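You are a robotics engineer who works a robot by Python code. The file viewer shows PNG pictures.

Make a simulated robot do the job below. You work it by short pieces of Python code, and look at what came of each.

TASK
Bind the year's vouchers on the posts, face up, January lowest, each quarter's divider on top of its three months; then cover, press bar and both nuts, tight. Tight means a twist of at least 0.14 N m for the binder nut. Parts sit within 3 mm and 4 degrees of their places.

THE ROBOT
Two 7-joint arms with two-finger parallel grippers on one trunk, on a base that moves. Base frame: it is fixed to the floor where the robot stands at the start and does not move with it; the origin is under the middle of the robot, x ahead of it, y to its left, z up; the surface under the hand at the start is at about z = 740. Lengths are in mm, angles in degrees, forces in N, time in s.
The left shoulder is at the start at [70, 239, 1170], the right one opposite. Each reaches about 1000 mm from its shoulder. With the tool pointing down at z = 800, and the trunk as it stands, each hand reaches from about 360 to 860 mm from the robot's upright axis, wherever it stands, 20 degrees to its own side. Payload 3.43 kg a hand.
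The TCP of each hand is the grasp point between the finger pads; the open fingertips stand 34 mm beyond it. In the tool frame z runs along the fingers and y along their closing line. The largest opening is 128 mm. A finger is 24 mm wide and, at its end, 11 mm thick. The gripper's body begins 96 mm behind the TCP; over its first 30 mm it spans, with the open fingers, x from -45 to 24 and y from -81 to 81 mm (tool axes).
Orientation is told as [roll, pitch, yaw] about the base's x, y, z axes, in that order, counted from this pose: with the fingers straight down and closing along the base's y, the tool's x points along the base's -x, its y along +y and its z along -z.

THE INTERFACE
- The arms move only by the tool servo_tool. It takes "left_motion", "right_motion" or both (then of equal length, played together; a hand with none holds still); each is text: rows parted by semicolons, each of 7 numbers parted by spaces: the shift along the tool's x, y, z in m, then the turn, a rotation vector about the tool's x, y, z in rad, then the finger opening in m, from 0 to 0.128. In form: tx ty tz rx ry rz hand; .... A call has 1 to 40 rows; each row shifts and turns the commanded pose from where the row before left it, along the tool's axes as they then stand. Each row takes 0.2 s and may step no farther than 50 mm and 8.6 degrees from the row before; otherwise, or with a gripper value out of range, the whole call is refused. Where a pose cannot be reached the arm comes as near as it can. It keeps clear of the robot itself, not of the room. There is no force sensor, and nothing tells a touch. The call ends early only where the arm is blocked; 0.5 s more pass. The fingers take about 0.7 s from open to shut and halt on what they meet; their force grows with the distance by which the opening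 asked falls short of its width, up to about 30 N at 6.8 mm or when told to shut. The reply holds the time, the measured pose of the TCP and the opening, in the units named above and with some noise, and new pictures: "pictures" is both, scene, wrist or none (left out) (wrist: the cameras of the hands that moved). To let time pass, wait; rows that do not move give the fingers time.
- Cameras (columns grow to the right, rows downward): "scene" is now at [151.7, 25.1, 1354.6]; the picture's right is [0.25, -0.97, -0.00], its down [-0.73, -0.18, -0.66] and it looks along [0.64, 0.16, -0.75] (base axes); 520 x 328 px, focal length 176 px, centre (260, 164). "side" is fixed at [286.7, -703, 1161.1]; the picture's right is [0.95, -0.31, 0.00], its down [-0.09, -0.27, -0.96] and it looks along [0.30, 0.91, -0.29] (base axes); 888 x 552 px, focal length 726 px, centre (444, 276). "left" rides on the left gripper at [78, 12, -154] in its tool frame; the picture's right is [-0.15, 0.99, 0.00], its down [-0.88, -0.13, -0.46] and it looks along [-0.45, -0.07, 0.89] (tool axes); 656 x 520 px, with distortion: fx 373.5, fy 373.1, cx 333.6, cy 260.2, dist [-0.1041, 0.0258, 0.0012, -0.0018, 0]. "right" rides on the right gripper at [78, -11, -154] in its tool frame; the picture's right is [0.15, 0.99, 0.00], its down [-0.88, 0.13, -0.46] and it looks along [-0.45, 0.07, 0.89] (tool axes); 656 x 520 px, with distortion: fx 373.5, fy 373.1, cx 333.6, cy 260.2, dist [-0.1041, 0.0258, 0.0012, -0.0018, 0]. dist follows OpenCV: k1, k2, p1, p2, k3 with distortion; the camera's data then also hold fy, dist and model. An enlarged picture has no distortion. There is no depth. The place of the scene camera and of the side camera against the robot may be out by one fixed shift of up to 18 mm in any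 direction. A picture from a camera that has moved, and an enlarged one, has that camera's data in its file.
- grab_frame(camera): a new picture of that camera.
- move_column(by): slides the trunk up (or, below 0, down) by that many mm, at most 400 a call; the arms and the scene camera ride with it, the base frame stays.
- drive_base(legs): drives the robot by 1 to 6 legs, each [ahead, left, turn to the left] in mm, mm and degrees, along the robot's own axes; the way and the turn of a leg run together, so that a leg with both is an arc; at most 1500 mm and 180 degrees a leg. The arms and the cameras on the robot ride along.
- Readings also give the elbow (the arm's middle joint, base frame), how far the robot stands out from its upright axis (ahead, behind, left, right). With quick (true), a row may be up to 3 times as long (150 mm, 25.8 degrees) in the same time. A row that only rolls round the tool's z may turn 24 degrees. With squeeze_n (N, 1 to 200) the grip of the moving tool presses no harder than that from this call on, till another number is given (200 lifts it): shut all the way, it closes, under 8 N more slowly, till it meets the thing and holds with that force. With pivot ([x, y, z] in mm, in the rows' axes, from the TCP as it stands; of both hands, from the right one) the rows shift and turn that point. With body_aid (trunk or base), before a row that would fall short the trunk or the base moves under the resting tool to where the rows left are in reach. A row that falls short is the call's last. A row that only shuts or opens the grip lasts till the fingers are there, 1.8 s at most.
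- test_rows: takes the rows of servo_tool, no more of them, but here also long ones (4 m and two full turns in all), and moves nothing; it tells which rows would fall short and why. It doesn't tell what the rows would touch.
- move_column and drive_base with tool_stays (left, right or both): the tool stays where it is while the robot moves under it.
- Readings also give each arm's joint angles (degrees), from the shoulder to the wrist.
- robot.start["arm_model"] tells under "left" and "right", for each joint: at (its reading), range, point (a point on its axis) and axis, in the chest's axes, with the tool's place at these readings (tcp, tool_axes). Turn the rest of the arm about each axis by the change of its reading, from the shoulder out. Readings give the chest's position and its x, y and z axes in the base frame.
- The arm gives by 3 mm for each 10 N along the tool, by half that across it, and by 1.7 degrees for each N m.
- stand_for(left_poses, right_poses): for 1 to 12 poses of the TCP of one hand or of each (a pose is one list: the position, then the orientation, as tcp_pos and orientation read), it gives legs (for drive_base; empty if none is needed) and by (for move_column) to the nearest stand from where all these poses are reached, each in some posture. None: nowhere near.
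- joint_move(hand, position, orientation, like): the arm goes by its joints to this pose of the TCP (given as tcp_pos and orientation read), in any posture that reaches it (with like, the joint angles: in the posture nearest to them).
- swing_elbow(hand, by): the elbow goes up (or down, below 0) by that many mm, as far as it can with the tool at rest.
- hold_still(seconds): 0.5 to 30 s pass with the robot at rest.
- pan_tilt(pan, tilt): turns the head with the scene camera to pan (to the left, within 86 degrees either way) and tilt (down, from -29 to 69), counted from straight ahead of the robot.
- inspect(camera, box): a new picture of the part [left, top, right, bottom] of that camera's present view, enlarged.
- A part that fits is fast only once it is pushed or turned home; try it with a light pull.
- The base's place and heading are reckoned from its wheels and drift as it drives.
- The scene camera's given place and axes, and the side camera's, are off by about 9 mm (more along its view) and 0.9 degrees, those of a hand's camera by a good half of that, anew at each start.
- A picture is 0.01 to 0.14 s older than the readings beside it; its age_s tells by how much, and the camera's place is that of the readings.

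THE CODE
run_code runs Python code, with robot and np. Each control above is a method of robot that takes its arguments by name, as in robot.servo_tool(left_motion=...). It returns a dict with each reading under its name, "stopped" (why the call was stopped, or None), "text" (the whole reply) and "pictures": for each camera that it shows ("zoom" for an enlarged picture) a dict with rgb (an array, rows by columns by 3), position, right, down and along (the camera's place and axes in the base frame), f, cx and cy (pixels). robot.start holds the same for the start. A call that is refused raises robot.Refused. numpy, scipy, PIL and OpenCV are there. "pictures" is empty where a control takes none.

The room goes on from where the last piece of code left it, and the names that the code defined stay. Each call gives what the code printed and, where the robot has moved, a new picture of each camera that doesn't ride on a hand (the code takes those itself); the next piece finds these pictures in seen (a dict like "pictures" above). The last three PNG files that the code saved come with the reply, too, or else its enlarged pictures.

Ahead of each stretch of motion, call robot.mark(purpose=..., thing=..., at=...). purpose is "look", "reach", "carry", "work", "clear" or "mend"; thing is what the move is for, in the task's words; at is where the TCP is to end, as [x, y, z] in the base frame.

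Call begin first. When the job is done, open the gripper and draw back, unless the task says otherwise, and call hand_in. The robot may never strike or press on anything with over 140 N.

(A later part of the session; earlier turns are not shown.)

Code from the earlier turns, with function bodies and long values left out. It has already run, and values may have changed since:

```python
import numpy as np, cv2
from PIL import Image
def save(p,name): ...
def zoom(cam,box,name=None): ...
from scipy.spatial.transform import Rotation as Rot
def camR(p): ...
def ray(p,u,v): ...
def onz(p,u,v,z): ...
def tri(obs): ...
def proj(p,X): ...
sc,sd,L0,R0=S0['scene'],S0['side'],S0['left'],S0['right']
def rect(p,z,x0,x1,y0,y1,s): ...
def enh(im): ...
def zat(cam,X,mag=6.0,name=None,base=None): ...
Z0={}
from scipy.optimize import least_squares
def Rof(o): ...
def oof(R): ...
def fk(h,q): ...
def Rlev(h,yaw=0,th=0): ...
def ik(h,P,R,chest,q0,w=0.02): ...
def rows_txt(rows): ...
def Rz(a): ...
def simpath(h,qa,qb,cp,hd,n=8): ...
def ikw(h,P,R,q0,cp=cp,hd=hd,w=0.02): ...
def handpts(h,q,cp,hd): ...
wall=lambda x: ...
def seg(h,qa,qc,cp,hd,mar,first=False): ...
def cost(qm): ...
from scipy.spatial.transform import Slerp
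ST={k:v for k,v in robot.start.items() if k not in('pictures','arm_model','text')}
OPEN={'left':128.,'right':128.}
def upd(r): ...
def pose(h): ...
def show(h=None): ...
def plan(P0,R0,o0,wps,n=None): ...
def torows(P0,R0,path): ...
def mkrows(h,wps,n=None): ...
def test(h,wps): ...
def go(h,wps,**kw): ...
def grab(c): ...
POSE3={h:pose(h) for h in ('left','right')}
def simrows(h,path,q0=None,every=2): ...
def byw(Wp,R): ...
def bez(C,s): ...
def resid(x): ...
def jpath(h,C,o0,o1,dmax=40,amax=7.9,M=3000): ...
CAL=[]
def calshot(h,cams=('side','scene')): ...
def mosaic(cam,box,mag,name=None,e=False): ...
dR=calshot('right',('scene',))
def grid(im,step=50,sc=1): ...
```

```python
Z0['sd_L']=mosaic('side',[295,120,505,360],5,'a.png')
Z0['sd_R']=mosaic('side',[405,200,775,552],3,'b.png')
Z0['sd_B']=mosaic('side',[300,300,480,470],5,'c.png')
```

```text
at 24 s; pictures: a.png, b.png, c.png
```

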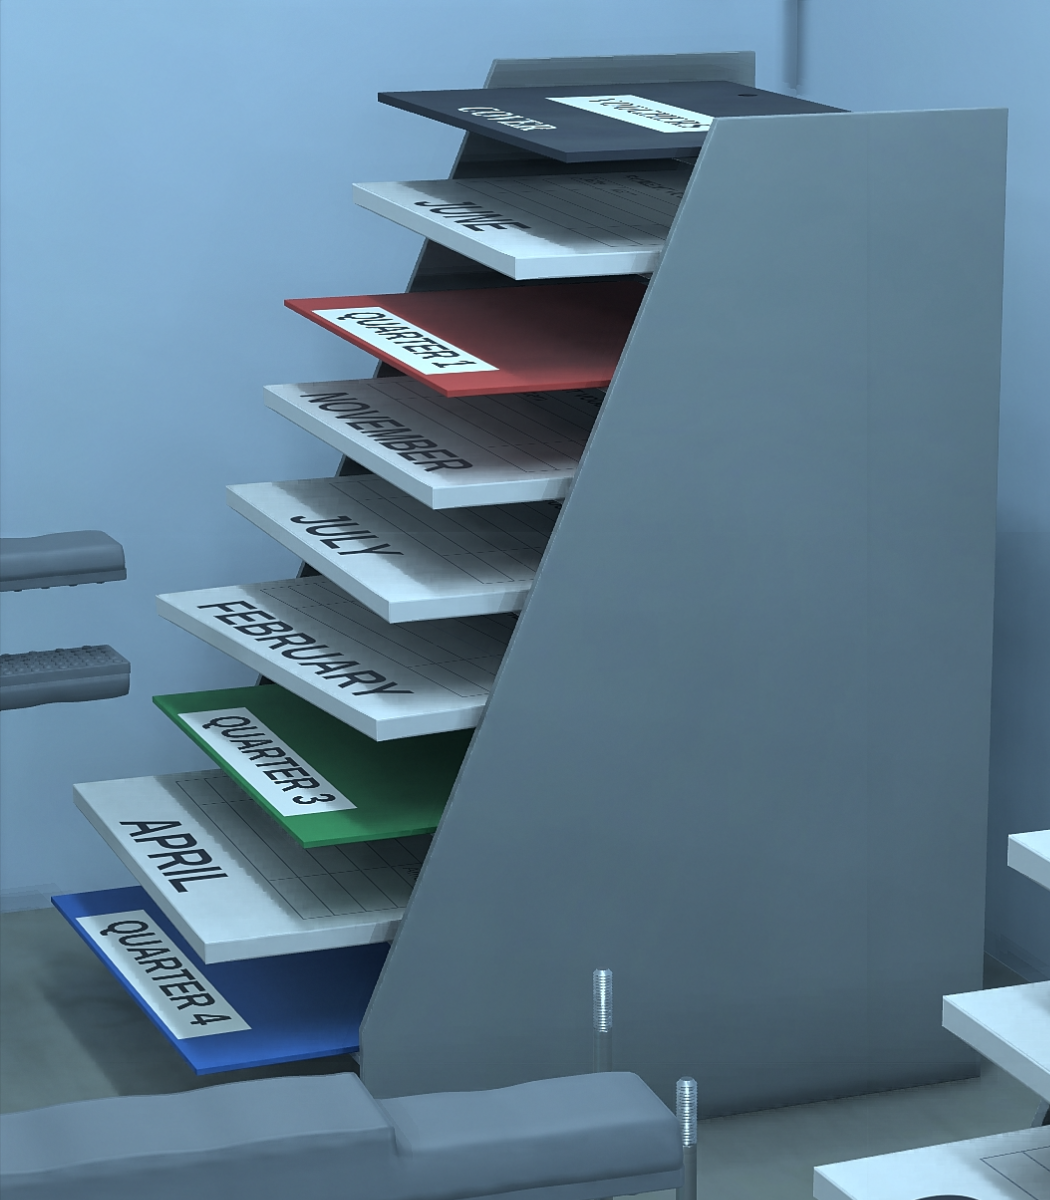

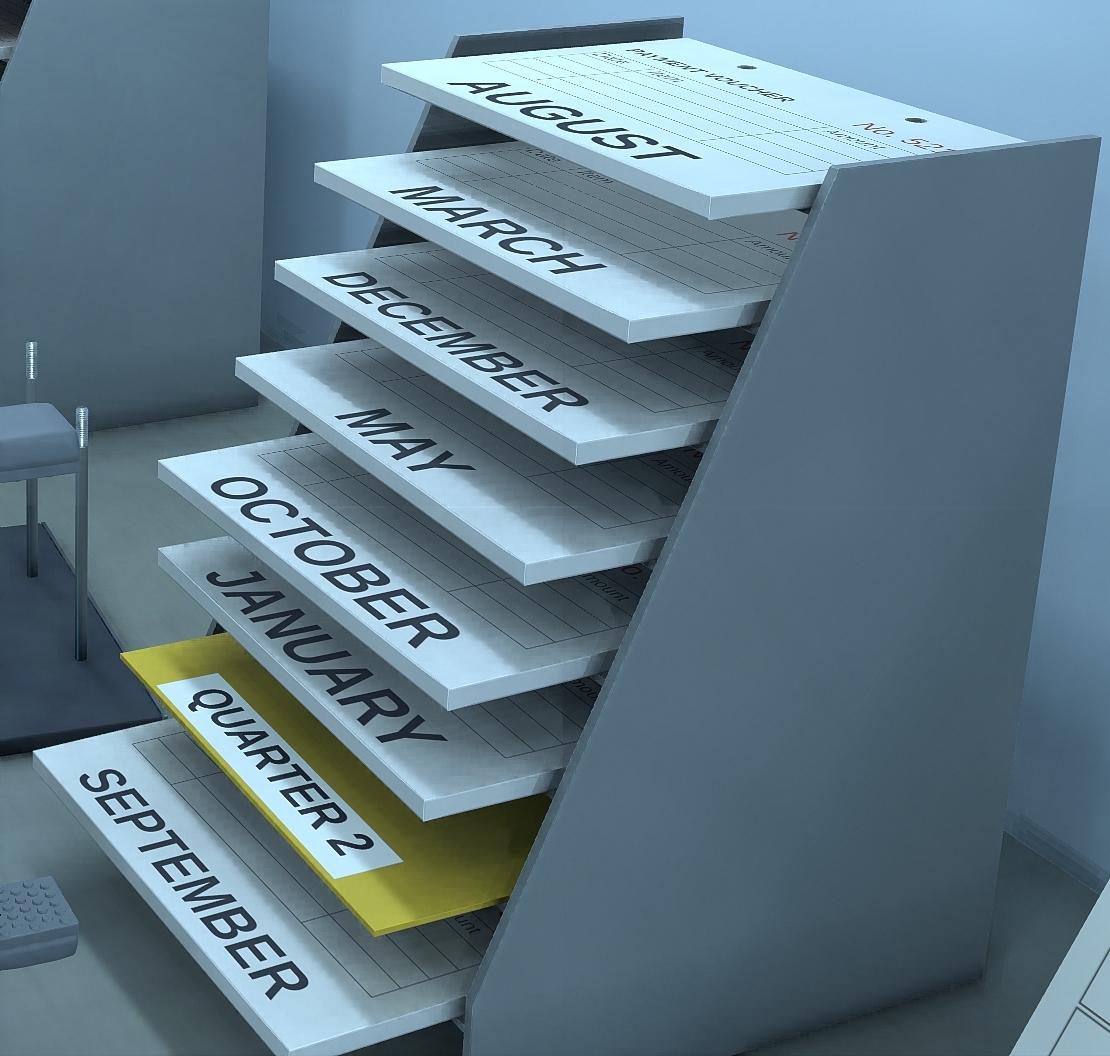

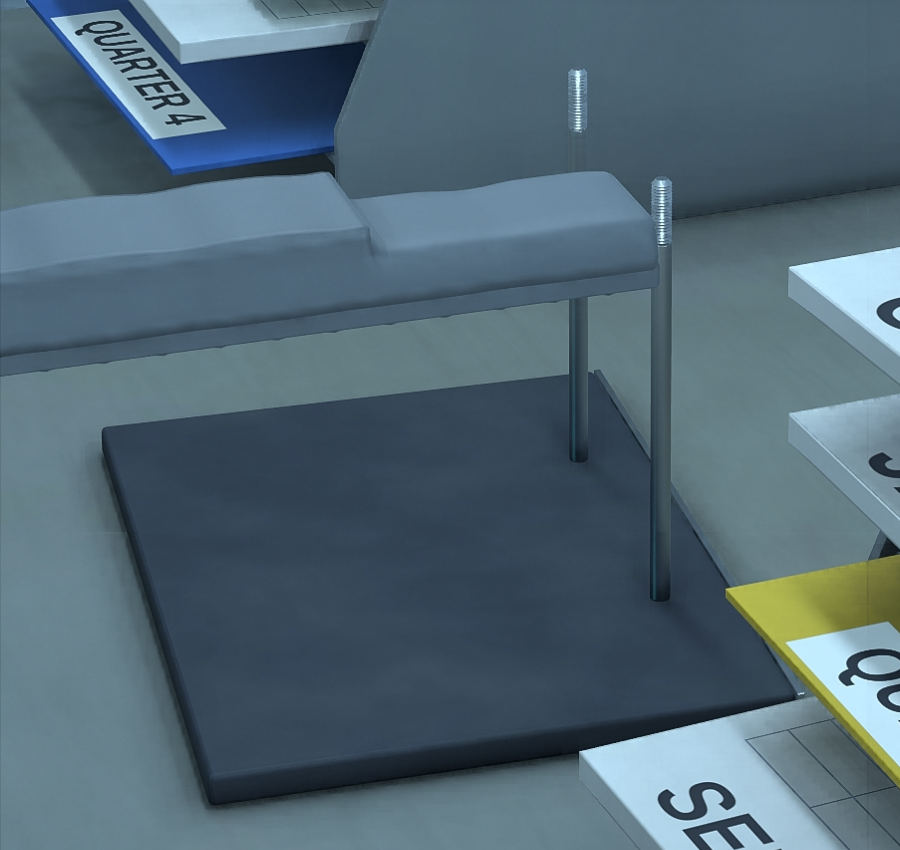

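```python
LEFT=['Q4','Apr','Q3','Feb','Jul','Nov','Q1','Jun','Cov'];RIGHT=['Sep','Q2','Jan','Oct','May','Dec','Mar','Aug']
kind=lambda n:'d' if n[0]=='Q' else('c' if n=='Cov' else 'v')
OBS=[] # (cam,pic,feature,u,v,sigma px)
def add(cam,pic,sig,d):
    for k,(u,v) in d.items(): OBS.append((cam,pic,k,u,v,sig))
def sh(d):
    o={}
    for n,l in d.items():
        for c,uv in zip(('TL','TR','BR'),l):
            if uv: o[(n,c)]=uv
    return o
add('side',Z0['sd_L'],1.2,sh(dict(Cov=[(378,93),(566,152),(566,163)],Jun=[(353,183),(516,257),(516,279)],Q1=[(284,300),(448,389),(448,397)],Nov=[(263,386),(434,488),(434,509)],Jul=[(226,486),(388,602),(388,622)],Feb=[(156,595),(378,720),(378,741)],Q3=[(152,696),(305,840),(305,848)],Apr=[(73,785),(205,943),(205,963)],Q4=[(51,896),(199,1067),(199,1075)])))
add('side',Z0['sd_L'],1.2,{('Cov','HL'):(747,95),('Cov','FL'):(725,81)})
add('side',Z0['sd_R'],1.0,sh(dict(Aug=[(381,65),(710,196),(709,219)],Mar=[(315,163),(631,321),(630,343)],Dec=[(275,261),(577,444),(576,465)],May=[(235,357),(526,564),(525,585)],Oct=[(159,460),(449,689),(448,710)],Jan=[(159,548),(425,801),(424,821)],Q2=[(121,653),(375,928),(375,936)],Sep=[(33,751)])))
add('side',Z0['sd_R'],1.0,{('Aug','HL'):(747,67.5),('Aug','HR'):(916,120.5),('Aug','FL'):(688,38)})
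add('side',Z0['sd_B'],1.5,{('B','TL'):(103,428),('B','TR'):(210,777),('B','BR'):(211,805),('B','FL'):(594,372),('B','PL0'):(578,458),('B','PR0'):(660,597),('B','PL1'):(577.5,70),('B','PR1'):(661.5,179)})
add('scene',Z0['sc_mos'],1.2,sh(dict(Cov=[(225,122),(458,126)],Jun=[(231,164),(460,171)],Q1=[(231,220),(462,228)],Nov=[(236,260),(462,264)],Jul=[(240,304),(461,308)],Feb=[(249,358),(478,348)],Q3=[(249,395),(466,400)],Apr=[None,(462,452)],Q4=[None,(471,490)],Aug=[(936,176),(1167,180)],Mar=[(932,227),(1161,231)],Dec=[(927,273),(1156,277)],May=[(924,318),(1150,322)],Oct=[(926,373),(1149,373)],Jan=[(919,406),(1141,409)],Q2=[(917,452),(1135,456)],Sep=[(923,508),(1141,506)])))
add('scene',Z0['sc_mos'],1.2,{('Cov','HL'):(334,66),('Cov','HR'):(428,68),('Cov','FL'):(284,60),('Aug','HL'):(975,113),('Aug','HR'):(1070,115),('Aug','FL'):(917,106),('B','TL'):(593,566),('B','TR'):(829,593),('B','FL'):(628,450),('B','FR'):(837,470),('B','PL0'):(683.5,468),('B','PR0'):(774.5,477),('B','PL1'):(682,371),('B','PR1'):(780,380)})
add('left',Z0['l4_up'],2,sh(dict(Cov=[(228,462),(91,99)],Jun=[(279,465),(146,88)],Q1=[None,(225,79)],Nov=[None,(303,69)],Jul=[(474,499),(396,58)])))
add('left',Z0['l4_low'],2,sh(dict(Apr=[(333,506),(361,88),(381,88)],Q3=[None,(250,95)],Q4=[(423,505),(497,55)])))
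add('right',Z0['r3_all'],2,sh(dict(Aug=[(117,355),(113,42)],Mar=[(163,386),(172,62)],Dec=[(217,406),(238,78)],May=[(274,428),(308,95)],Oct=[(333,468),(386,109)],Jan=[(397,475),(470,124)],Q2=[(473,500),(569,142)])))
HPOSE={'r':(dR['P'],dR['R'],128.),'r3':POSE3['right']+(128.,),'l1':(CAL[1]['P'],CAL[1]['R'],24.),'l0':(CAL[0]['P'],CAL[0]['R'],24.)}
add('side',dR['sideU'],3,{('r',(1,-1)):(550,344)});add('side',dR['sideD'],3,{('r',(-1,1)):(495,192),('r',(1,1)):(548,289)})
add('scene',dR['scene'],1.2,{('r',(-1,1)):(179,215),('r',(1,1)):(211,216.3)})
add('side',CAL[1]['side'],2,{('l1',(1,-1)):(571,250),('l1',(-1,1)):(550,329),('l1',(1,1)):(576,351)})
add('scene',CAL[1]['scene'],1.2,{('l1',(1,1)):(283.3,168.3)})
add('right',Z0['r3_all'],2.5,{('r3',(1,-1)):(121,180),('r3',(-1,-1)):(123,262),('r3',(1,1)):(589,247),('r3',(-1,1)):(568,318)})
add('left',Z0['l4_up'],2.5,{('l1',(1,-1)):(420,312),('l1',(1,1)):(521,297)})
for sx in (1,-1):
    for sy in (1,-1):
        X=CAL[0]['P']+CAL[0]['R']@[12*sx,12*sy,34];print(sx,sy,proj(CAL[0]['side'],X),proj(CAL[0]['scene'],X))
```

```text
1 1 [491.1 190.7] [270.9 117.9]
1 -1 [399.3 180.2] [228.2 126.2]
-1 1 [519.2 245.6] [256.9 134.1]
-1 -1 [429.2 235.3] [215.  142.7]
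at 24 s; pictures: none, as the robot has not moved
```

```python
add('side',CAL[0]['side'],2.5,{('l0',(1,1)):(547,213),('l0',(1,-1)):(449,201),('l0',(-1,-1)):(477,258)})
add('scene',CAL[0]['scene'],1.5,{('l0',(1,1)):(283,134),('l0',(-1,1)):(268,150)})
CAMS=['side','scene','left','right']
def corr(pic,d):
    R=camR(pic);q=dict(pic);q['position']=np.array(pic['position'])+R@d[:3];R2=R@Rot.from_rotvec(np.radians(d[3:])).as_matrix()
    q['right'],q['down'],q['along']=R2.T;return q
names=LEFT+RIGHT
def unpack(x):
    M={};i=0
    for c in CAMS: M[c]=x[i:i+6];i+=6
    for k in ['W','D','Wc','Dc','tv','td','tc','hx','hs','z0','pitch','zt','bW','bD','bt','bpx','ph','fw','fz','fy']: M[k]=x[i];i+=1
    for n in names+['B']: M[n]=x[i:i+3];i+=3
    for k in ('r','l1','l0'): M['e'+k]=x[i:i+3];i+=3
    return M
def slot(n): return LEFT.index(n) if n in LEFT else RIGHT.index(n)
def feat(M,k):
    n,c=k
    if n in HPOSE:
        P,R,o=HPOSE[n];return P+(M['e'+n] if n!='r3' else 0)+R@np.array([c[0]*M['fw'],c[1]*(o/2+M['fy']),M['fz']])
    x,y,a=M[n]
    if n=='B':
        W,D=M['bW'],M['bD'];zt=M['zt']+M['bt']
        l={'TL':(0,W/2,zt),'TR':(0,-W/2,zt),'BR':(0,-W/2,M['zt']),'FL':(D,W/2,zt),'FR':(D,-W/2,zt),'PL0':(M['bpx'],M['hs']/2,zt),'PR0':(M['bpx'],-M['hs']/2,zt),'PL1':(M['bpx'],M['hs']/2,zt+M['ph']),'PR1':(M['bpx'],-M['hs']/2,zt+M['ph'])}[c]
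    else:
        W,D=(M['Wc'],M['Dc']) if n=='Cov' else (M['W'],M['D']);zb=M['z0']+slot(n)*M['pitch'];zt=zb+M['t'+kind(n)];hx=D-M['hx']
        l={'TL':(0,W/2,zt),'TR':(0,-W/2,zt),'BR':(0,-W/2,zb),'FL':(D,W/2,zt),'HL':(hx,M['hs']/2,zt),'HR':(hx,-M['hs']/2,zt)}[c]
    ca,sa=np.cos(np.radians(a)),np.sin(np.radians(a))
    return np.array([x+ca*l[0]-sa*l[1],y+sa*l[0]+ca*l[1],l[2]])
x0=np.r_[np.zeros(24),182,128,186,130,6,2.5,3.5,12,80,772,32.5,740,195,140,8,125,105,12,34,0]
for n in names: x0=np.r_[x0,(430 if n in LEFT else 465)+17*slot(n),395 if n in LEFT else -155,4]
x0=np.r_[x0,390,95,-1.5,np.zeros(9)]
def res(x,raw=False):
    M=unpack(x);out=[];cache={}
    for cam,pic,k,u,v,s in OBS:
        if id(pic) not in cache: q=corr(pic,M[cam]);cache[id(pic)]=(q['position'],camR(q))
        o,R=cache[id(pic)];c=(feat(M,k)-o)@R
        out+=[(pic['cx']+pic['f']*c[0]/c[2]-u)/s,(pic['cy']+pic['f']*c[1]/c[2]-v)/s]
    if raw: return np.array(out).reshape(-1,2)
    for c in CAMS: out+=list(M[c][:3]/(12 if c in('side','scene') else 4))+list(M[c][3:]/(0.8 if c in('side','scene') else 0.5))
    out+=[(M['fw']-12)/0.5,(M['fz']-34)/0.5,M['fy']/0.5,(M['hs']-80)/0.5]+list(M['er']/0.6)+list(M['el1']/0.6)+list(M['el0']/0.8)
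    return np.array(out)
sol=least_squares(res,x0,loss='soft_l1',f_scale=2,x_scale='jac');M=unpack(sol.x)
np.set_printoptions(precision=2,suppress=True,linewidth=170)
print(sol.cost,len(OBS));print({k:np.round(v,2).tolist() for k,v in M.items()})
rr=res(sol.x,True)
for o,e in zip(OBS,rr):
    if np.abs(e).max()>2.2: print(o[0],o[2],e*o[5])
```

```text
52.086794360665365 156
{'side': [-8.88, -7.72, -3.17, -0.02, -0.04, -0.5], 'scene': [-3.43, -4.38, -24.86, 0.17, 0.9, -0.34], 'left': [1.03, 1.8, 0.65, 0.09, 0.26, -0.43], 'right': [2.76, -3.17, 13.31, -0.13, 0.72, 0.23], 'W': 175.95, 'D': 125.56, 'Wc': 175.37, 'Dc': 124.95, 'tv': 6.24, 'td': 2.13, 'tc': 2.74, 'hx': 12.29, 'hs': 79.96, 'z0': 776.24, 'pitch': 32.99, 'zt': 740.77, 'bW': 186.37, 'bD': 136.56, 'bt': 7.1, 'bpx': 118.56, 'ph': 109.32, 'fw': 11.9, 'fz': 34.04, 'fy': 1.01, 'Q4': [425.81, 393.17, 6.67], 'Apr': [432.6, 397.93, 4.78], 'Q3': [462.03, 398.76, 5.69], 'Feb': [473.29, 390.52, 12.31], 'Jul': [489.65, 401.93, 5.38], 'Nov': [503.65, 402.65, 5.71], 'Q1': [510.03, 402.55, 4.6], 'Jun': [532.94, 404.8, 3.51], 'Cov': [545.61, 406.89, 5.61], 'Sep': [470.24, -146.19, 7.91], 'Q2': [500.62, -139.44, 5.64], 'Jan': [514.47, -138.11, 5.61], 'Oct': [517.04, -138.01, 7.62], 'May': [542.41, -134.88, 5.73], 'Dec': [556.24, -133.88, 5.58], 'Mar': [570.4, -132.75, 5.73], 'Aug': [591.94, -133.49, 5.01], 'B': [395.08, 105.22, -1.31], 'er': [-0.07, -0.12, -0.28], 'el1': [-0.04, -0.18, 0.32], 'el0': [-0.03, 0.06, 0.36]}
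scene ('Q1', 'TR') [-3.09  0.38]
at 24 s; pictures: none, as the robot has not moved
```

```python
CC={c:M[c].copy() for c in CAMS}
def cz(cam,box,name=None): return corr(zoom(cam,box,name),CC[cam])
def cgrab(cam): return corr(grab(cam),CC[cam])
def czat(cam,X,mag=6,name=None): return corr(zat(cam,X,mag,name,base=cgrab(cam)),CC[cam])
q=corr(Z0['sc_mos'],CC['scene']);g=q['rgb'].astype(float).mean(2)
E=[]
for u in range(350,1150,100):
    col=cv2.GaussianBlur(g[:,u-15:u+15].mean(1)[:,None],(1,5),0)[:,0];dv=np.diff(col);v0=int(686+(u-42)*21/1118)
    v=v0-8+np.argmin(dv[v0-8:v0+8])+1;E.append(onz(q,u,v,M['zt']))
E=np.array(E);print(E);print(np.polyfit(E[:,1],E[:,0],1))
qs_=corr(sd,CC['side']);print(onz(qs_,203,313,M['zt']),onz(qs_,283,545,M['zt']),onz(qs_,243,430,M['zt']))
P,R=pose('left')
z=czat('side',P+R@[0,0,-100],4,None);im=z['rgb'].copy()
for zz in (-96,-116,-150):
    for yy in (-66,66):
        u,v=proj(z,P+R@[24,yy,zz]);cv2.circle(im,(int(u),int(v)),3,(255,0,0),-1)
Image.fromarray(im).save('a.png')
z=czat('scene',P+R@[0,0,-100],6,None);im=z['rgb'].copy()
for zz in (-96,-126):
    for xx in (-45,-24,24):
        u,v=proj(z,P+R@[xx,-66,zz]);cv2.circle(im,(int(u),int(v)),2,(255,0,0),-1)
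Image.fromarray(grid(im,sc=2)).save('b.png')
for k in ('TL','TR','PL1','PR1'): print(k,feat(M,('B',k)))
```

```text
[[ 266.77  345.74  740.77]
 [ 273.86  275.16  740.77]
 [ 280.94  204.63  740.77]
 [ 288.01  134.14  740.77]
 [ 295.08   63.71  740.77]
 [ 302.14   -6.67  740.77]
 [ 309.2   -77.    740.77]
 [ 316.26 -147.28  740.77]]
[ -0.1  301.47]
[247.95 567.55 740.77] [ 315.03 -116.18  740.77] [291.8  116.65 740.77]
TL [397.21 198.38 747.87]
TR [392.95  12.06 747.87]
PL1 [514.53 142.47 857.2 ]
PR1 [512.7   62.54 857.2 ]
at 24 s; pictures: a.png, b.png
```

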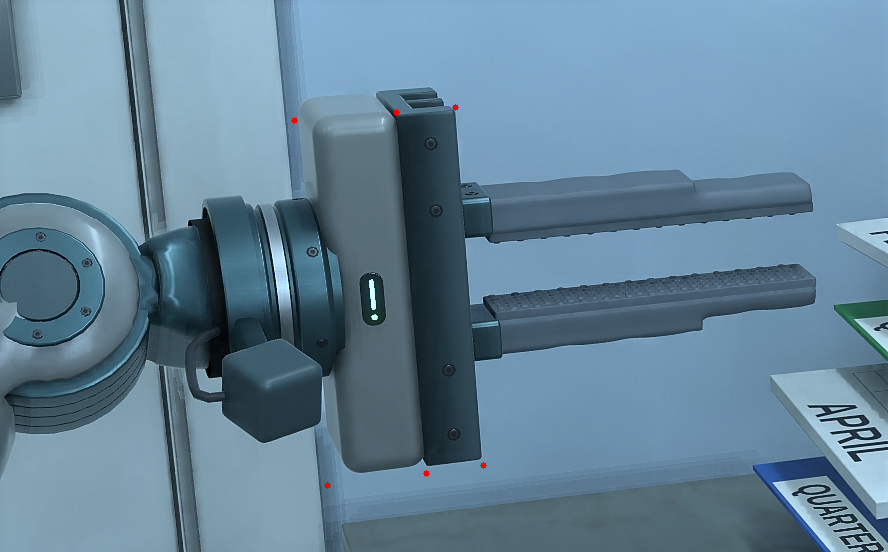

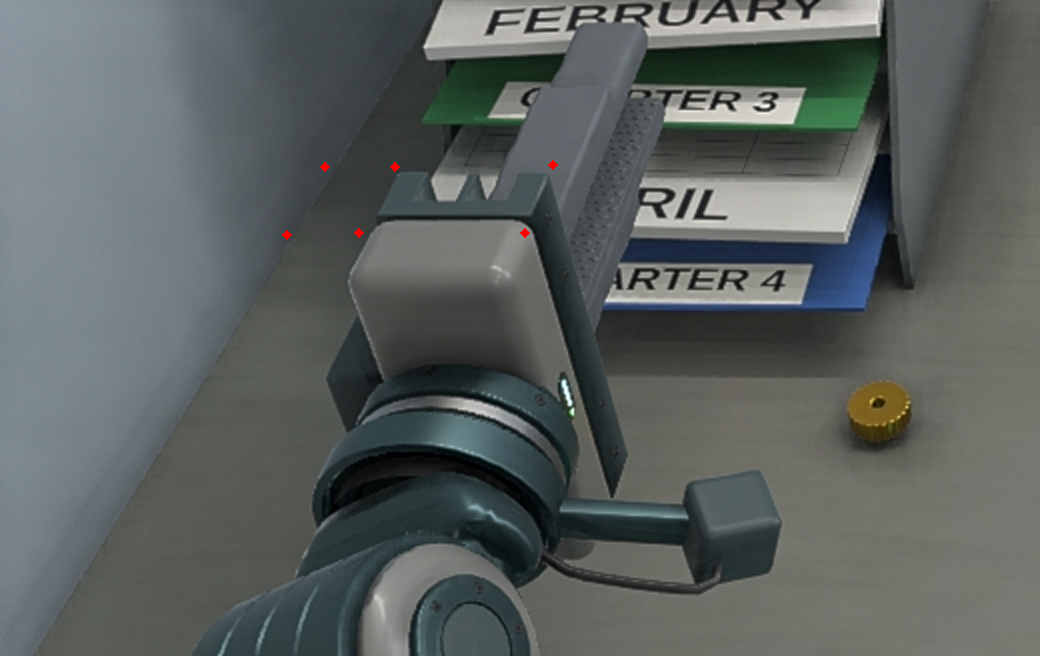

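```python
from scipy.ndimage import map_coordinates, gaussian_filter
ZT=740.8;ZB=747.9;ZP=857.2;SW,SD,HX=176.,125.3,113.1
TH={'v':6.3,'d':2.1,'c':2.9}
def Ry(a): return Rot.from_euler('y',a,degrees=True).as_matrix()
def Rx(a): return Rot.from_euler('x',a,degrees=True).as_matrix()
SH={n:dict(p=np.array([M[n][0],M[n][1],M['z0']+slot(n)*M['pitch']+TH[kind(n)]/2]),yaw=M[n][2],t=TH[kind(n)],h='left' if n in LEFT else 'right') for n in names}
INRACK=set(names);STACK=[]
POST=np.array([feat(M,('B','PL1'))[:2],feat(M,('B','PR1'))[:2]])
# rack walls from the side view
qL=corr(Z0['sd_L'],CC['side']);qR=corr(Z0['sd_R'],CC['side']);qS=corr(Z0['sc_mos'],CC['scene'])
print('L right wall top front',tri([(qL,712,118),(qS,474,88)]),'top rear',tri([(qL,1007,108),(qS,498,48)]),'foot',onz(qS,490,480,ZT))
print('L left wall top front',tri([(qL,494,60),(qS,233,90)]))
print('R right wall top front',tri([(qR,832,168),(qS,1159,153)]),'top rear',tri([(qR,1100,137),(qS,1126,103)]))
print('R left wall top front',tri([(qR,455,37),(qS,913,148)]),'foot',onz(qS,896,489,ZT))
print('nuts',tri([(corr(Z0['s_nutL'],CC['side']),443,263),(qS,478,539)]),onz(qS,809,398,755))
```

```text
L right wall top front (array([ 598.76,  318.52, 1053.45]), [1.9, 1.9]) top rear (array([ 693.69,  326.89, 1051.16]), [0.2, 0.2]) foot [485.77 308.9  740.8 ]
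L left wall top front (array([ 579.88,  507.94, 1050.78]), [0.6, 0.6])
R right wall top front (array([ 636.32, -221.54, 1018.53]), [0.3, 0.3]) top rear (array([ 731.  , -214.17, 1018.58]), [0.4, 0.4])
R left wall top front (array([ 620.04,  -28.4 , 1017.27]), [0.1, 0.1]) foot [519.65 -43.33 740.8 ]
nuts (array([406.61, 293.77, 754.23]), [0.3, 0.3]) [616.02  37.64 755.  ]
at 24 s; pictures: none, as the robot has not moved
```

```python
RK={'left':(np.array([476.5,403.5]),1053),'right':(np.array([529.1,-137.5]),1020)};RY=5.7
NUT={'L':np.array([406.6,293.8]),'R':np.array([616.,37.6])}
def boxd(Pts,c,R,h):
    l=np.abs((Pts-c)@R)-h;return np.linalg.norm(np.maximum(l,0),axis=1)+np.minimum(l.max(1),0)
def boxpts(lo,hi,st=8):
    ax=[np.linspace(a,b,max(2,int((b-a)/st)+1)) for a,b in zip(lo,hi)]
    G=np.stack(np.meshgrid(*ax,indexing='ij'),-1).reshape(-1,3)
    return G[((np.isclose(G,lo)|np.isclose(G,hi)).sum(1))>=1]
def handcloud(h,o):
    cy=12 if h=='left' else -11;L=[]
    for s in (1,-1):
        for lo,hi in (([-12,o/2,-6],[12,o/2+12,34]),([-12,o/2,-96],[12,o/2+17,-6])):
            G=boxpts(lo,hi,6);G[:,1]*=s;L.append(G)
    L+=[boxpts([-24,-65.5,-150],[24,65.5,-96],8),boxpts([-45,-22,-152],[-24,22,-108],12),boxpts([-38,-38,-290],[38,38,-150],20),boxpts([60,cy-22,-185],[110,cy+22,-135],12)]
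    return np.vstack(L)
def obst(Pts,skip=(),own=None):
    D={}
    e=(301.5-0.1*Pts[:,1]-Pts[:,0])*0.995;dz=np.maximum(Pts[:,2]-ZT,ZT-30-Pts[:,2])
    D['table']=np.hypot(np.maximum(e,0),np.maximum(dz,0))+np.minimum(np.maximum(e,dz),0)
    for k,(c,top) in RK.items():
        l=(Pts[:,:2]-c)@Rz(RY)[:2,:2];f=(np.maximum(0,Pts[:,2]-777)*0.415-l[:,0])*0.92
        a=np.stack([f,np.abs(l[:,1])-98,Pts[:,2]-top],1);D['rack'+k]=np.linalg.norm(np.maximum(a,0),axis=1)+np.minimum(a.max(1),0)
    for n in INRACK:
        s=SH[n];R=Rz(s['yaw']);D[n]=boxd(Pts,s['p']+R@[SD/2,0,0],R,np.array([SD/2,SW/2,s['t']/2]))
    for i,pp in enumerate(POST): D['post%d'%i]=np.hypot(np.maximum(np.linalg.norm(Pts[:,:2]-pp,axis=1)-2.5,0),np.maximum(Pts[:,2]-ZP,0))
    for k,pp in NUT.items(): D['nut'+k]=np.hypot(np.maximum(np.linalg.norm(Pts[:,:2]-pp,axis=1)-13,0),np.maximum(Pts[:,2]-755,0))
    by=byaw();R=Rz(by);pm=np.r_[POST.mean(0),0]
    D['base']=boxd(Pts,pm+R@[-50.3,0,0]+[0,0,(ZT+ZB)/2],R,np.array([68.3,93.2,3.55]))
    if STACK: zs=ztop();D['stack']=boxd(Pts,pm+R@[-HX+SD/2,0,0]+[0,0,(ZB+zs)/2],R,np.array([SD/2+1,SW/2+1,(zs-ZB)/2]))
    D['wall']=wall(Pts[:,0])-Pts[:,1]
    return {k:float(v.min()) for k,v in D.items() if k not in skip}
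def byaw(): d=POST[0]-POST[1];return float(np.degrees(np.arctan2(-d[0],d[1])))
ZADJ=[0.]
def ztop(): return ZB+sum(SH[n]['t'] for n in STACK)+ZADJ[0]
def dense(P0,R0,o0,path,k=3):
    out=[];a=(P0,R0,o0)
    for b in path:
        sl=Slerp([0,1],Rot.from_matrix([a[1],b[1]]))
        for s in np.arange(1,k+1)/k: out.append((a[0]*(1-s)+b[0]*s,sl(s).as_matrix(),a[2]*(1-s)+b[2]*s))
        a=b
    return out
def clear(h,wps,G=None,skip=(),start=None,pull=0,lim=14,sskip=()):
    P0,R0,o0=start or (pose(h)+(OPEN[h],));pth=dense(P0,R0,o0,plan(P0,R0,o0,wps));mh={};ms={}
    for P,R,o in pth:
        if G is not None: o=max(o,G['t'])
        for k,v in obst(P+handcloud(h,o)@R.T,skip).items(): mh[k]=min(mh.get(k,1e9),v)
        if G is not None and np.linalg.norm(P-P0)>=pull:
            Rs=R@G['R'].T;ps=P-Rs@G['p']
            for k,v in obst(ps+boxpts([0,-SW/2,-G['t']/2],[SD,SW/2,G['t']/2],4)@Rs.T,tuple(skip)+tuple(sskip)).items(): ms[k]=min(ms.get(k,1e9),v)
    f=lambda m:{k:round(v,1) for k,v in m.items() if v<lim}
    print('  clear hand',f(mh),'sheet',f(ms));return min(list(mh.values())+list(ms.values()))
def grasp(n,ov=22,off=7,lat=0):
    Rh=Rlev('right',off);return dict(n=n,t=SH[n]['t'],R=Rh,p=np.array([ov,lat,0.])-34*Rh[:,2],ov=ov,lat=lat)
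def hand_of(G,ps,Rs): return ps+Rs@G['p'],Rs@G['R']
def rackpose(n,th=0):
    s=SH[n];R0=Rz(s['yaw']);Rs=R0@Ry(th);piv=np.array([SD,0,-s['t']/2]);return s['p']+R0@piv-Rs@piv,Rs
def binderpose(zh,th=0,d=(0,0)):
    Rs=Rz(byaw())@Ry(th);return np.r_[POST.mean(0)+d,zh]-Rs@[HX,0,0],Rs
AX=Rz(RY)@[1,0,0]
def reachwps(G,th=0,op=None):
    n=G['n'];ps,Rs=rackpose(n,th);P,R=hand_of(G,ps,Rs)
    op=op or ((18 if G['t']>5 else 14) if th==0 else 2*(SD*np.sin(np.radians(th))+G['t']/2+3.5))
    a=R[:,2] if th else Rs[:,0]
    return [(P-a*(G['ov']+32),R,op,38,18),(P,R,op,14)]
def hoverz(G): return ZP+G['t']/2+9
def carrywps(G,th=0,xout=None,start=None):
    n=G['n'];P,R=start or pose(SH[n]['h']);Ph,Rh=hand_of(G,*binderpose(hoverz(G)))
    ax=AX if th==0 else Rz(RY)@Ry(th)@[1,0,0]
    xe=SH[n]['p'][0];pull=max(95,xe-(xout or 405))
    P1=P+[0,0,2.0]-ax*12;P2=P+[0,0,3.]-ax*pull
    mid=np.array([min(P2[0],Ph[0])-2,Ph[1]*0.62+P2[1]*0.38,max(Ph[2]+8,0.7*Ph[2]+0.3*P2[2])])
    return [(P1,R,0,14,5),(P2,R,0,30,22),(mid,Rh,0,36,60),(Ph,Rh,0,26)]
G=grasp('Jan',15,7)
w=reachwps(G);print([x[0] for x in w]);clear('right',w,skip=('Jan',));test('right',w)
INRACK.discard('Jan');w2=carrywps(G,xout=378,start=w[-1][:2]);print([x[0] for x in w2]);clear('right',w2,G,start=(w[-1][0],w[-1][1],0),pull=95)
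for th in (6,8.5):
  for lat,ov in ((0,15),(-25,18),(0,18)):
    g=grasp('Jan',ov,7,lat);P,R=hand_of(g,*binderpose(ZB+3.15+12.2*np.sin(np.radians(th))+1,th));print(th,lat,ov,P,{k:round(v,1) for k,v in obst(P+handcloud('right',12)@R.T).items() if v<15})
P,R=hand_of(G,*binderpose(754,8.5))
test('right',w+w2+[(P,R,0,30)])
INRACK.add('Jan')
```

```text
[array([ 449.45, -148.65,  845.37]), array([ 496.22, -144.06,  845.37])]
  clear hand {'Q2': 12.3, 'Oct': 8.8} sheet {}
7 rows: every row is in reach
[array([ 484.28, -145.25,  847.37]), array([ 360.42, -157.62,  848.37]), array([358.42,   2.96, 877.35]), array([381.71, 101.38, 869.35])]
  clear hand {'Oct': 12.8} sheet {'rackright': 13.4, 'Oct': -2.0, 'post0': 9.0, 'post1': 9.0}
6 0 15 [382.43 101.36 767.11] {'table': 3.9, 'base': -2.4}
6 -25 18 [384.84  76.3  766.79] {'table': 3.6, 'base': -2.7}
6 0 18 [385.41 101.29 766.79] {'table': 3.6, 'base': -2.7}
8.5 0 15 [383.15 101.35 773.34] {'table': 9.5, 'base': 2.4}
8.5 -25 18 [385.55  76.28 772.9 ] {'table': 9.1, 'base': 2.0}
8.5 0 18 [386.12 101.28 772.9 ] {'table': 7.8, 'base': 2.0}
24 rows: every row is in reach
at 24 s; pictures: scene, side
```

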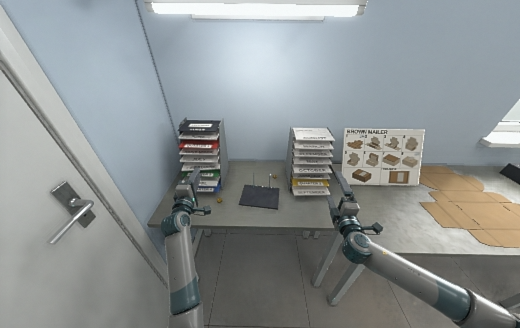

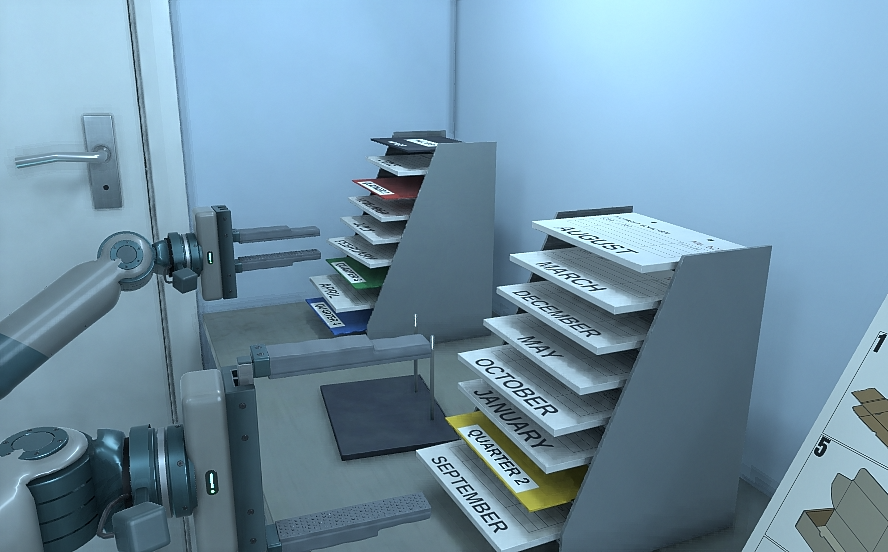

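```python
def bestcarry(G,th=0,start=None,need=8):
    h=SH[G['n']]['h'];st=start or pose(h);import io,contextlib
    for xo in range(425,300,-10):
        w=carrywps(G,th,xo,st)
        with contextlib.redirect_stdout(io.StringIO()): c=clear(h,w,G,start=(st[0],st[1],0),pull=92,skip=(),sskip=())if False else clear2(h,w,G,st)
        if c>=need: return w,xo,c
    return None,None,c
SP=boxpts([0,-SW/2,-3],[SD,SW/2,3],5);SP=SP[(SP[:,0]<1)|(SP[:,0]>SD-1)|(np.abs(SP[:,1])>SW/2-1)]
def clear2(h,w,G,st):
    pth=dense(st[0],st[1],0,plan(st[0],st[1],0,w));m=1e9;HC=handcloud(h,G['t'])
    for P,R,o in pth:
        if np.linalg.norm(P-st[0])<92: continue
        Rs=R@G['R'].T;ps=P-Rs@G['p'];S=SP*[1,1,G['t']/6]
        m=min(m,min(obst(np.vstack([ps+S@Rs.T,P+HC@R.T])).values()))
    return m
G=grasp('Jan',18,7);w=reachwps(G)
robot.mark(purpose='reach',thing='January voucher',at=[float(a) for a in w[-1][0]])
r=go('right',[(w[0][0],w[0][1],18,24)]);show('right')
P,R=pose('right');print('err',P-w[0][0])
def overlay(z,pts,col=(255,0,0),r=2,im=None):
    im=z['rgb'].copy() if im is None else im
    for X in pts:
        u,v=proj(z,X);cv2.circle(im,(int(round((u-0.5)*8)),int(round((v-0.5)*8))),r*8,col,1,cv2.LINE_AA,3)
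    return im
z=czat('side',P+R@[0,0,45],4);Image.fromarray(overlay(z,[P+R@[12,s*9,34] for s in(1,-1)])).save('a.png')
z=czat('right',P+R@[0,0,45],2.5);Image.fromarray(overlay(z,[P+R@[12,s*9,34] for s in(1,-1)]+[SH['Jan']['p']+Rz(SH['Jan']['yaw'])@[0,y,0] for y in(-88,-40,0,40,88)])).save('b.png')
```

```text
right [448.8, -147.1, 844.7] [-89.7, -0.3, 102.4] open 17.9 elbow [-3.7, -449.9, 883.4] q [31.3, 40.4, -56.9, 101.8, -45.2, -40.9, 3.9]
err [-0.65  1.55 -0.67]
at 26 s; pictures: scene, side, a.png, b.png
```

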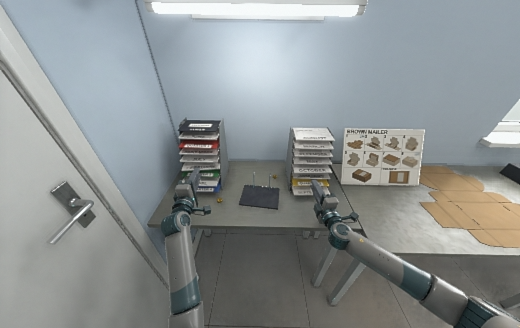

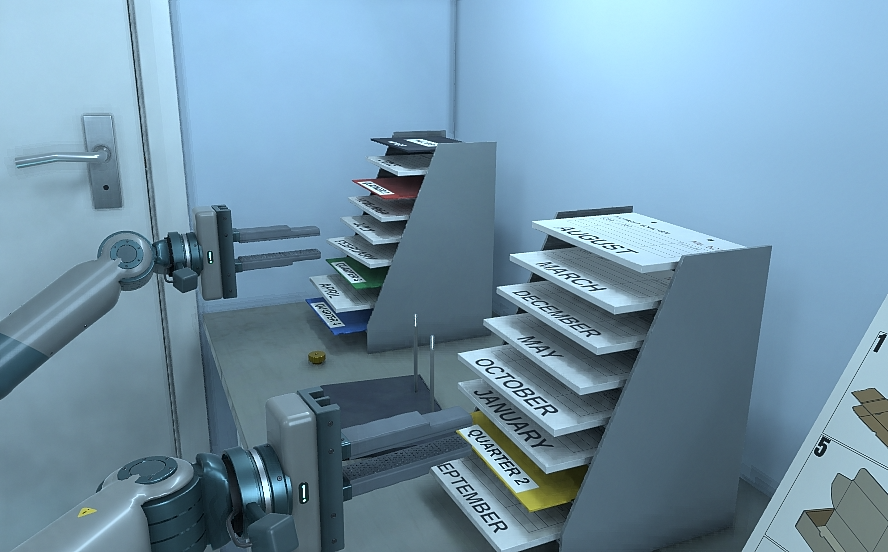

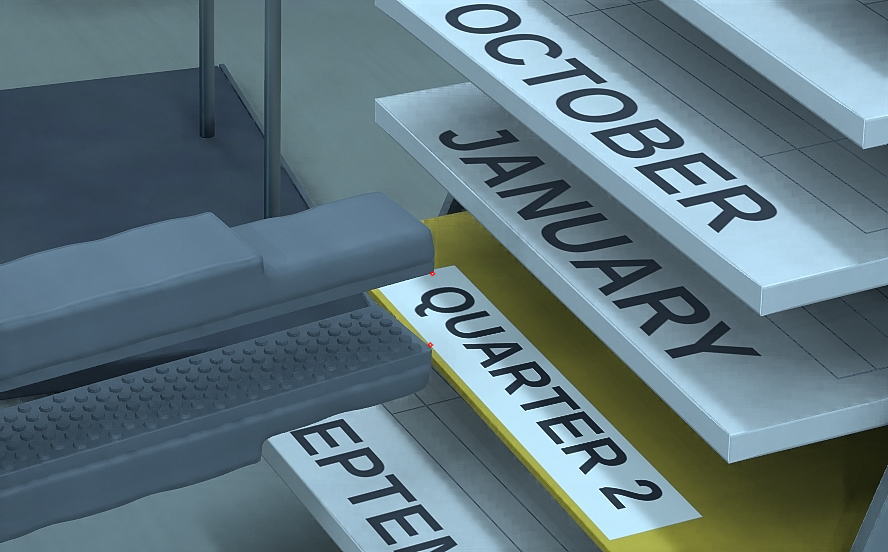

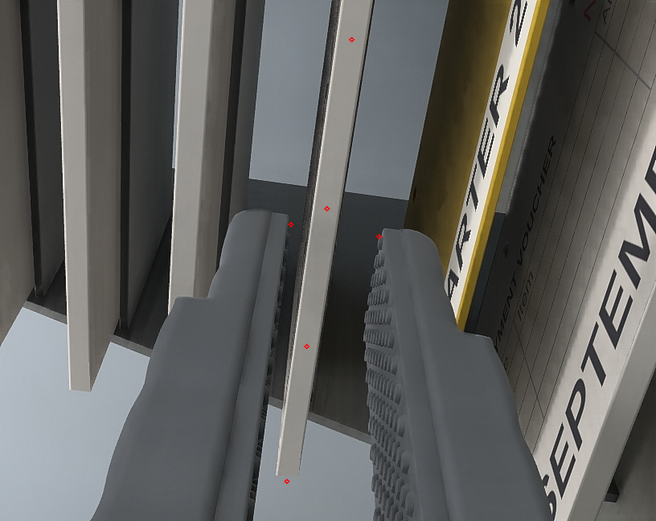

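```python
def samp(img,uv):
    uv=np.asarray(uv);sh_=uv.shape[:-1];c=[uv[...,1].ravel()-0.5,uv[...,0].ravel()-0.5]
    if img.ndim==2: return map_coordinates(img,c,order=1,mode='nearest').reshape(sh_)
    return np.stack([map_coordinates(img[...,k],c,order=1,mode='nearest') for k in range(3)],-1).reshape(sh_+(3,))
def latdir(z,X):
    d=np.array(X[:2])-z['position'][:2];d/=np.linalg.norm(d);return np.array([d[1],-d[0]])
def findpost(z,pp,z0,z1,rng=5):
    l=latdir(z,pp);s=np.arange(-rng-4,rng+4,0.05);hs=np.linspace(z0,z1,60)
    X=np.zeros((len(hs),len(s),3));X[...,:2]=pp+s[None,:,None]*l;X[...,2]=hs[:,None]
    img=gaussian_filter(z['rgb'].astype(float).mean(2),0.7)
    I=samp(img,proj(z,X.reshape(-1,3)).reshape(len(hs),len(s),2))
    I=gaussian_filter(I,(2,4));g=np.minimum(np.abs(np.gradient(I,axis=1))/0.05,40).mean(0)
    cs=np.arange(-rng,rng,0.02);sc_=np.sqrt(np.interp(cs-2.5,s,g)*np.interp(cs+2.5,s,g));c=cs[np.argmax(sc_)]
    return l,l@pp+c,sc_.max()
def posts(name=None,z0=None,rng=5):
    global POST
    pm=np.r_[POST.mean(0),0];z0=z0 or max(ztop()+6,ZP-70);zs=[czat(c,pm+[0,0,(z0+ZP)/2+2]) for c in('side','scene')];new=[];q=[]
    for pp in POST:
        f=[findpost(z,pp,z0,ZP-3,rng) for z in zs];new.append(np.linalg.solve([a[0] for a in f],[a[1] for a in f]));q+=[a[2] for a in f]
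    new=np.array(new)
    if name:
        ims=[overlay(z,[np.r_[p+latdir(z,p)*s,h] for p in new for s in(-2.5,2.5) for h in(z0,ZP-3)],r=1) for z in zs]
        u,v=proj(zs[1],pm+[0,0,(z0+ZP)/2]).astype(int);Image.fromarray(np.hstack([ims[0][:,300:600],grid(ims[1][v-69:v+69,u-75:u+75],sc=4)])).save(name)
    return new,np.array(q)
for i in range(4):
    new,q=posts('a.png');print(new.ravel(),np.linalg.norm(new[0]-new[1]),q)
print(POST.ravel())
```

```text
[514.71 142.77 512.75  62.7 ] 80.09171049322165 [21.59 28.86 37.72 26.69]
[514.71 142.77 512.75  62.7 ] 80.09171049322165 [21.59 28.94 37.7  26.73]
[514.71 142.77 512.75  62.7 ] 80.09171049322165 [21.55 28.94 37.7  26.72]
[514.72 142.81 512.75  62.7 ] 80.13420962799012 [21.66 28.97 37.7  26.7 ]
[514.53 142.47 512.7   62.54]
at 26 s; pictures: a.png
```

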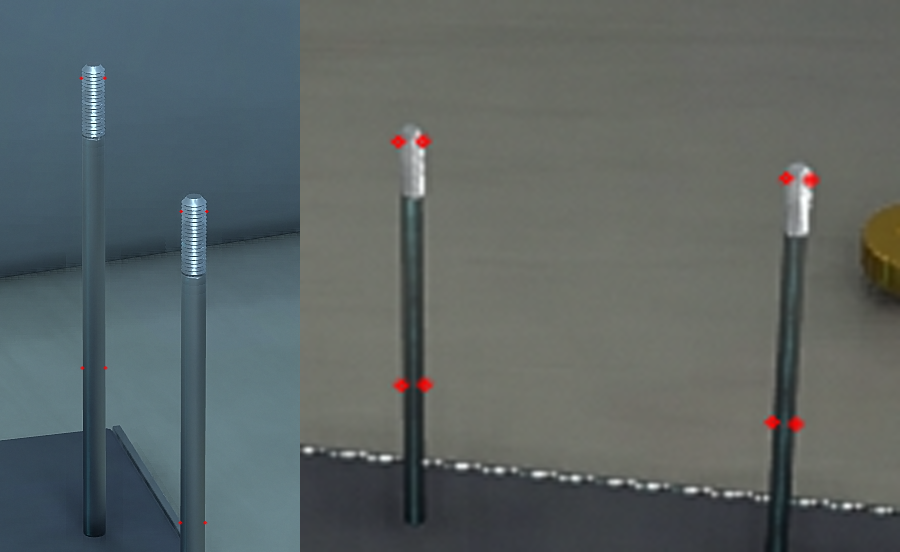

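```python
POST=new
def shut(h,**kw):
    r=upd(robot.servo_tool(**{h+'_motion':'0 0 0 0 0 0 0'},pictures='none',**kw));OPEN[h]=0;return r
def go_shut(h,wps,**kw):
    rows=mkrows(h,wps);rows.append([0]*6+[rows[-1][6]]);rows.append([0]*7)
    r=upd(robot.servo_tool(**{h+'_motion':rows_txt(rows)},pictures='none',**kw));OPEN[h]=0;return r
r=go_shut('right',[w[1]]);show('right');print(ST['time'])
P,R=pose('right');print('err',P-w[1][0])
z=czat('side',P+R@[0,0,45],3,'a.png')
z=czat('right',P+R@[0,0,45],2.5,'b.png')
INRACK.discard('Jan')
wc,xo,c=bestcarry(G);print(xo,c,[x[0] for x in wc]);test('right',wc)
```

```text
right [499.7, -145.5, 846.1] [-90.1, 0.1, 102.3] open 5.9 elbow [25.7, -428.2, 890.5] q [36.0, 37.0, -57.1, 92.6, -45.8, -36.1, 6.1]
28.3
err [ 0.49 -1.73  0.73]
355 10.034164588804014 [array([ 487.76, -146.69,  848.1 ]), array([ 341.01, -161.34,  849.1 ]), array([339.01,   1.8 , 877.35]), array([384.83, 101.79, 869.35])]
16 rows: every row is in reach
at 28 s; pictures: scene, side, a.png, b.png
```

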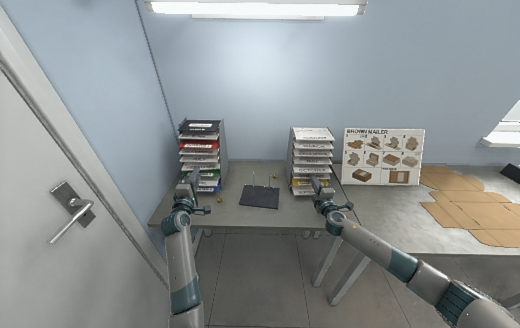

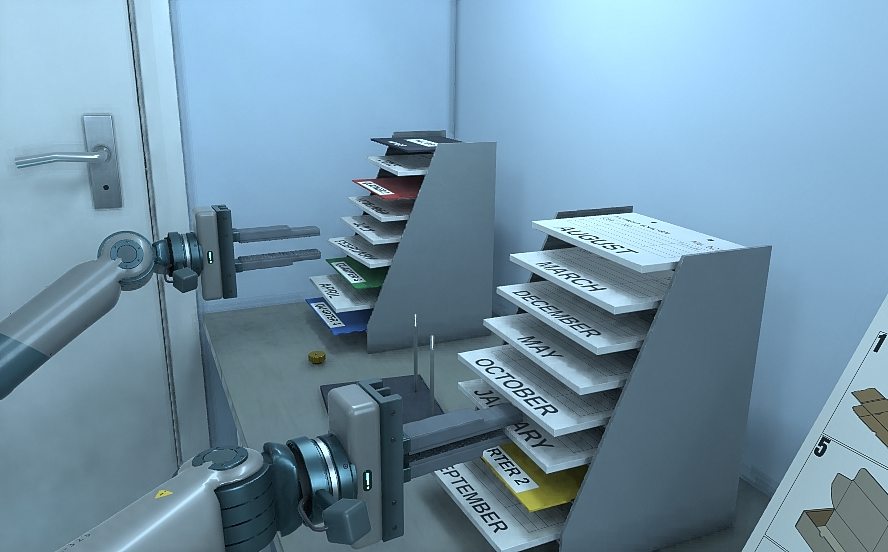

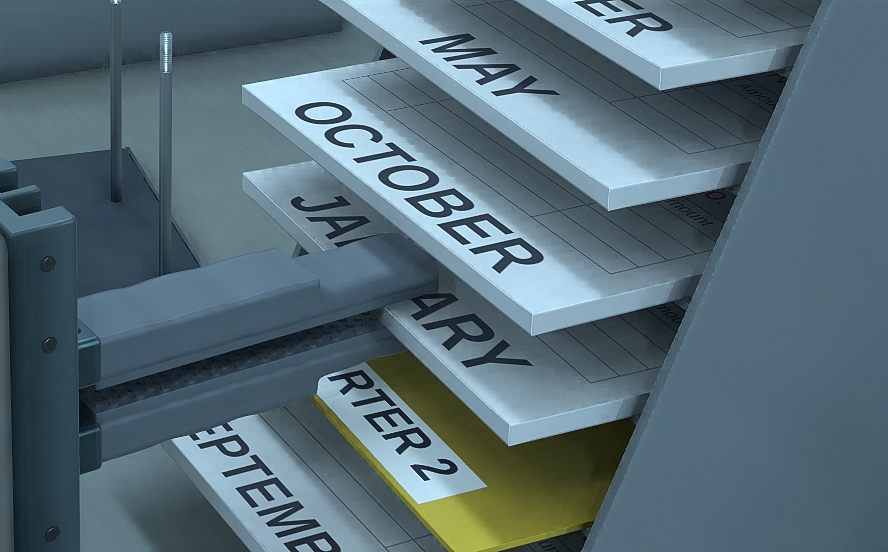

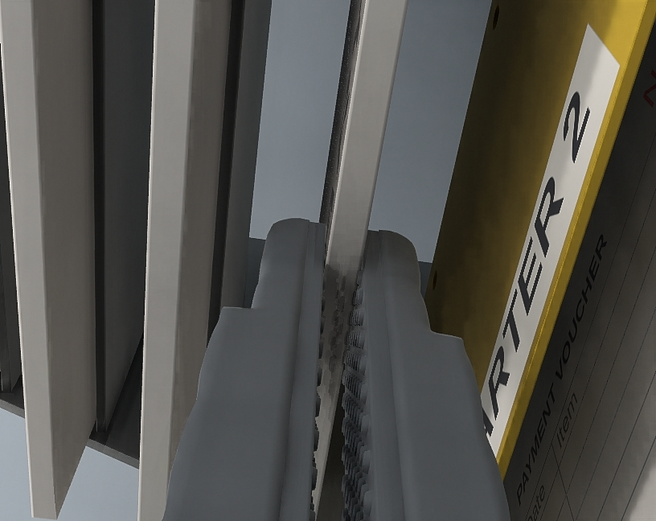

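```python
for i in range(4):
    r=robot.grab_frame(camera='right');p=r['pictures']['right'];print(p['position'],p['along']*100,r['taken'], grab('scene')['position'],grab('scene')['along']*100)
```

```text
[ 366.6 -255.   856.7] [77.27 63.13 -6.58]  [-136.3   41.1 1375.9] [ 80.12   9.98 -59.  ]
[ 366.6 -255.   856.7] [77.27 63.13 -6.58]  [-136.3   41.1 1375.9] [ 80.12   9.98 -59.  ]
[ 366.6 -255.   856.7] [77.27 63.13 -6.58]  [-136.3   41.1 1375.9] [ 80.12   9.98 -59.  ]
[ 366.6 -255.   856.7] [77.27 63.13 -6.58]  [-136.3   41.1 1375.9] [ 80.12   9.98 -59.  ]
at 28 s; pictures: none, as the robot has not moved
```

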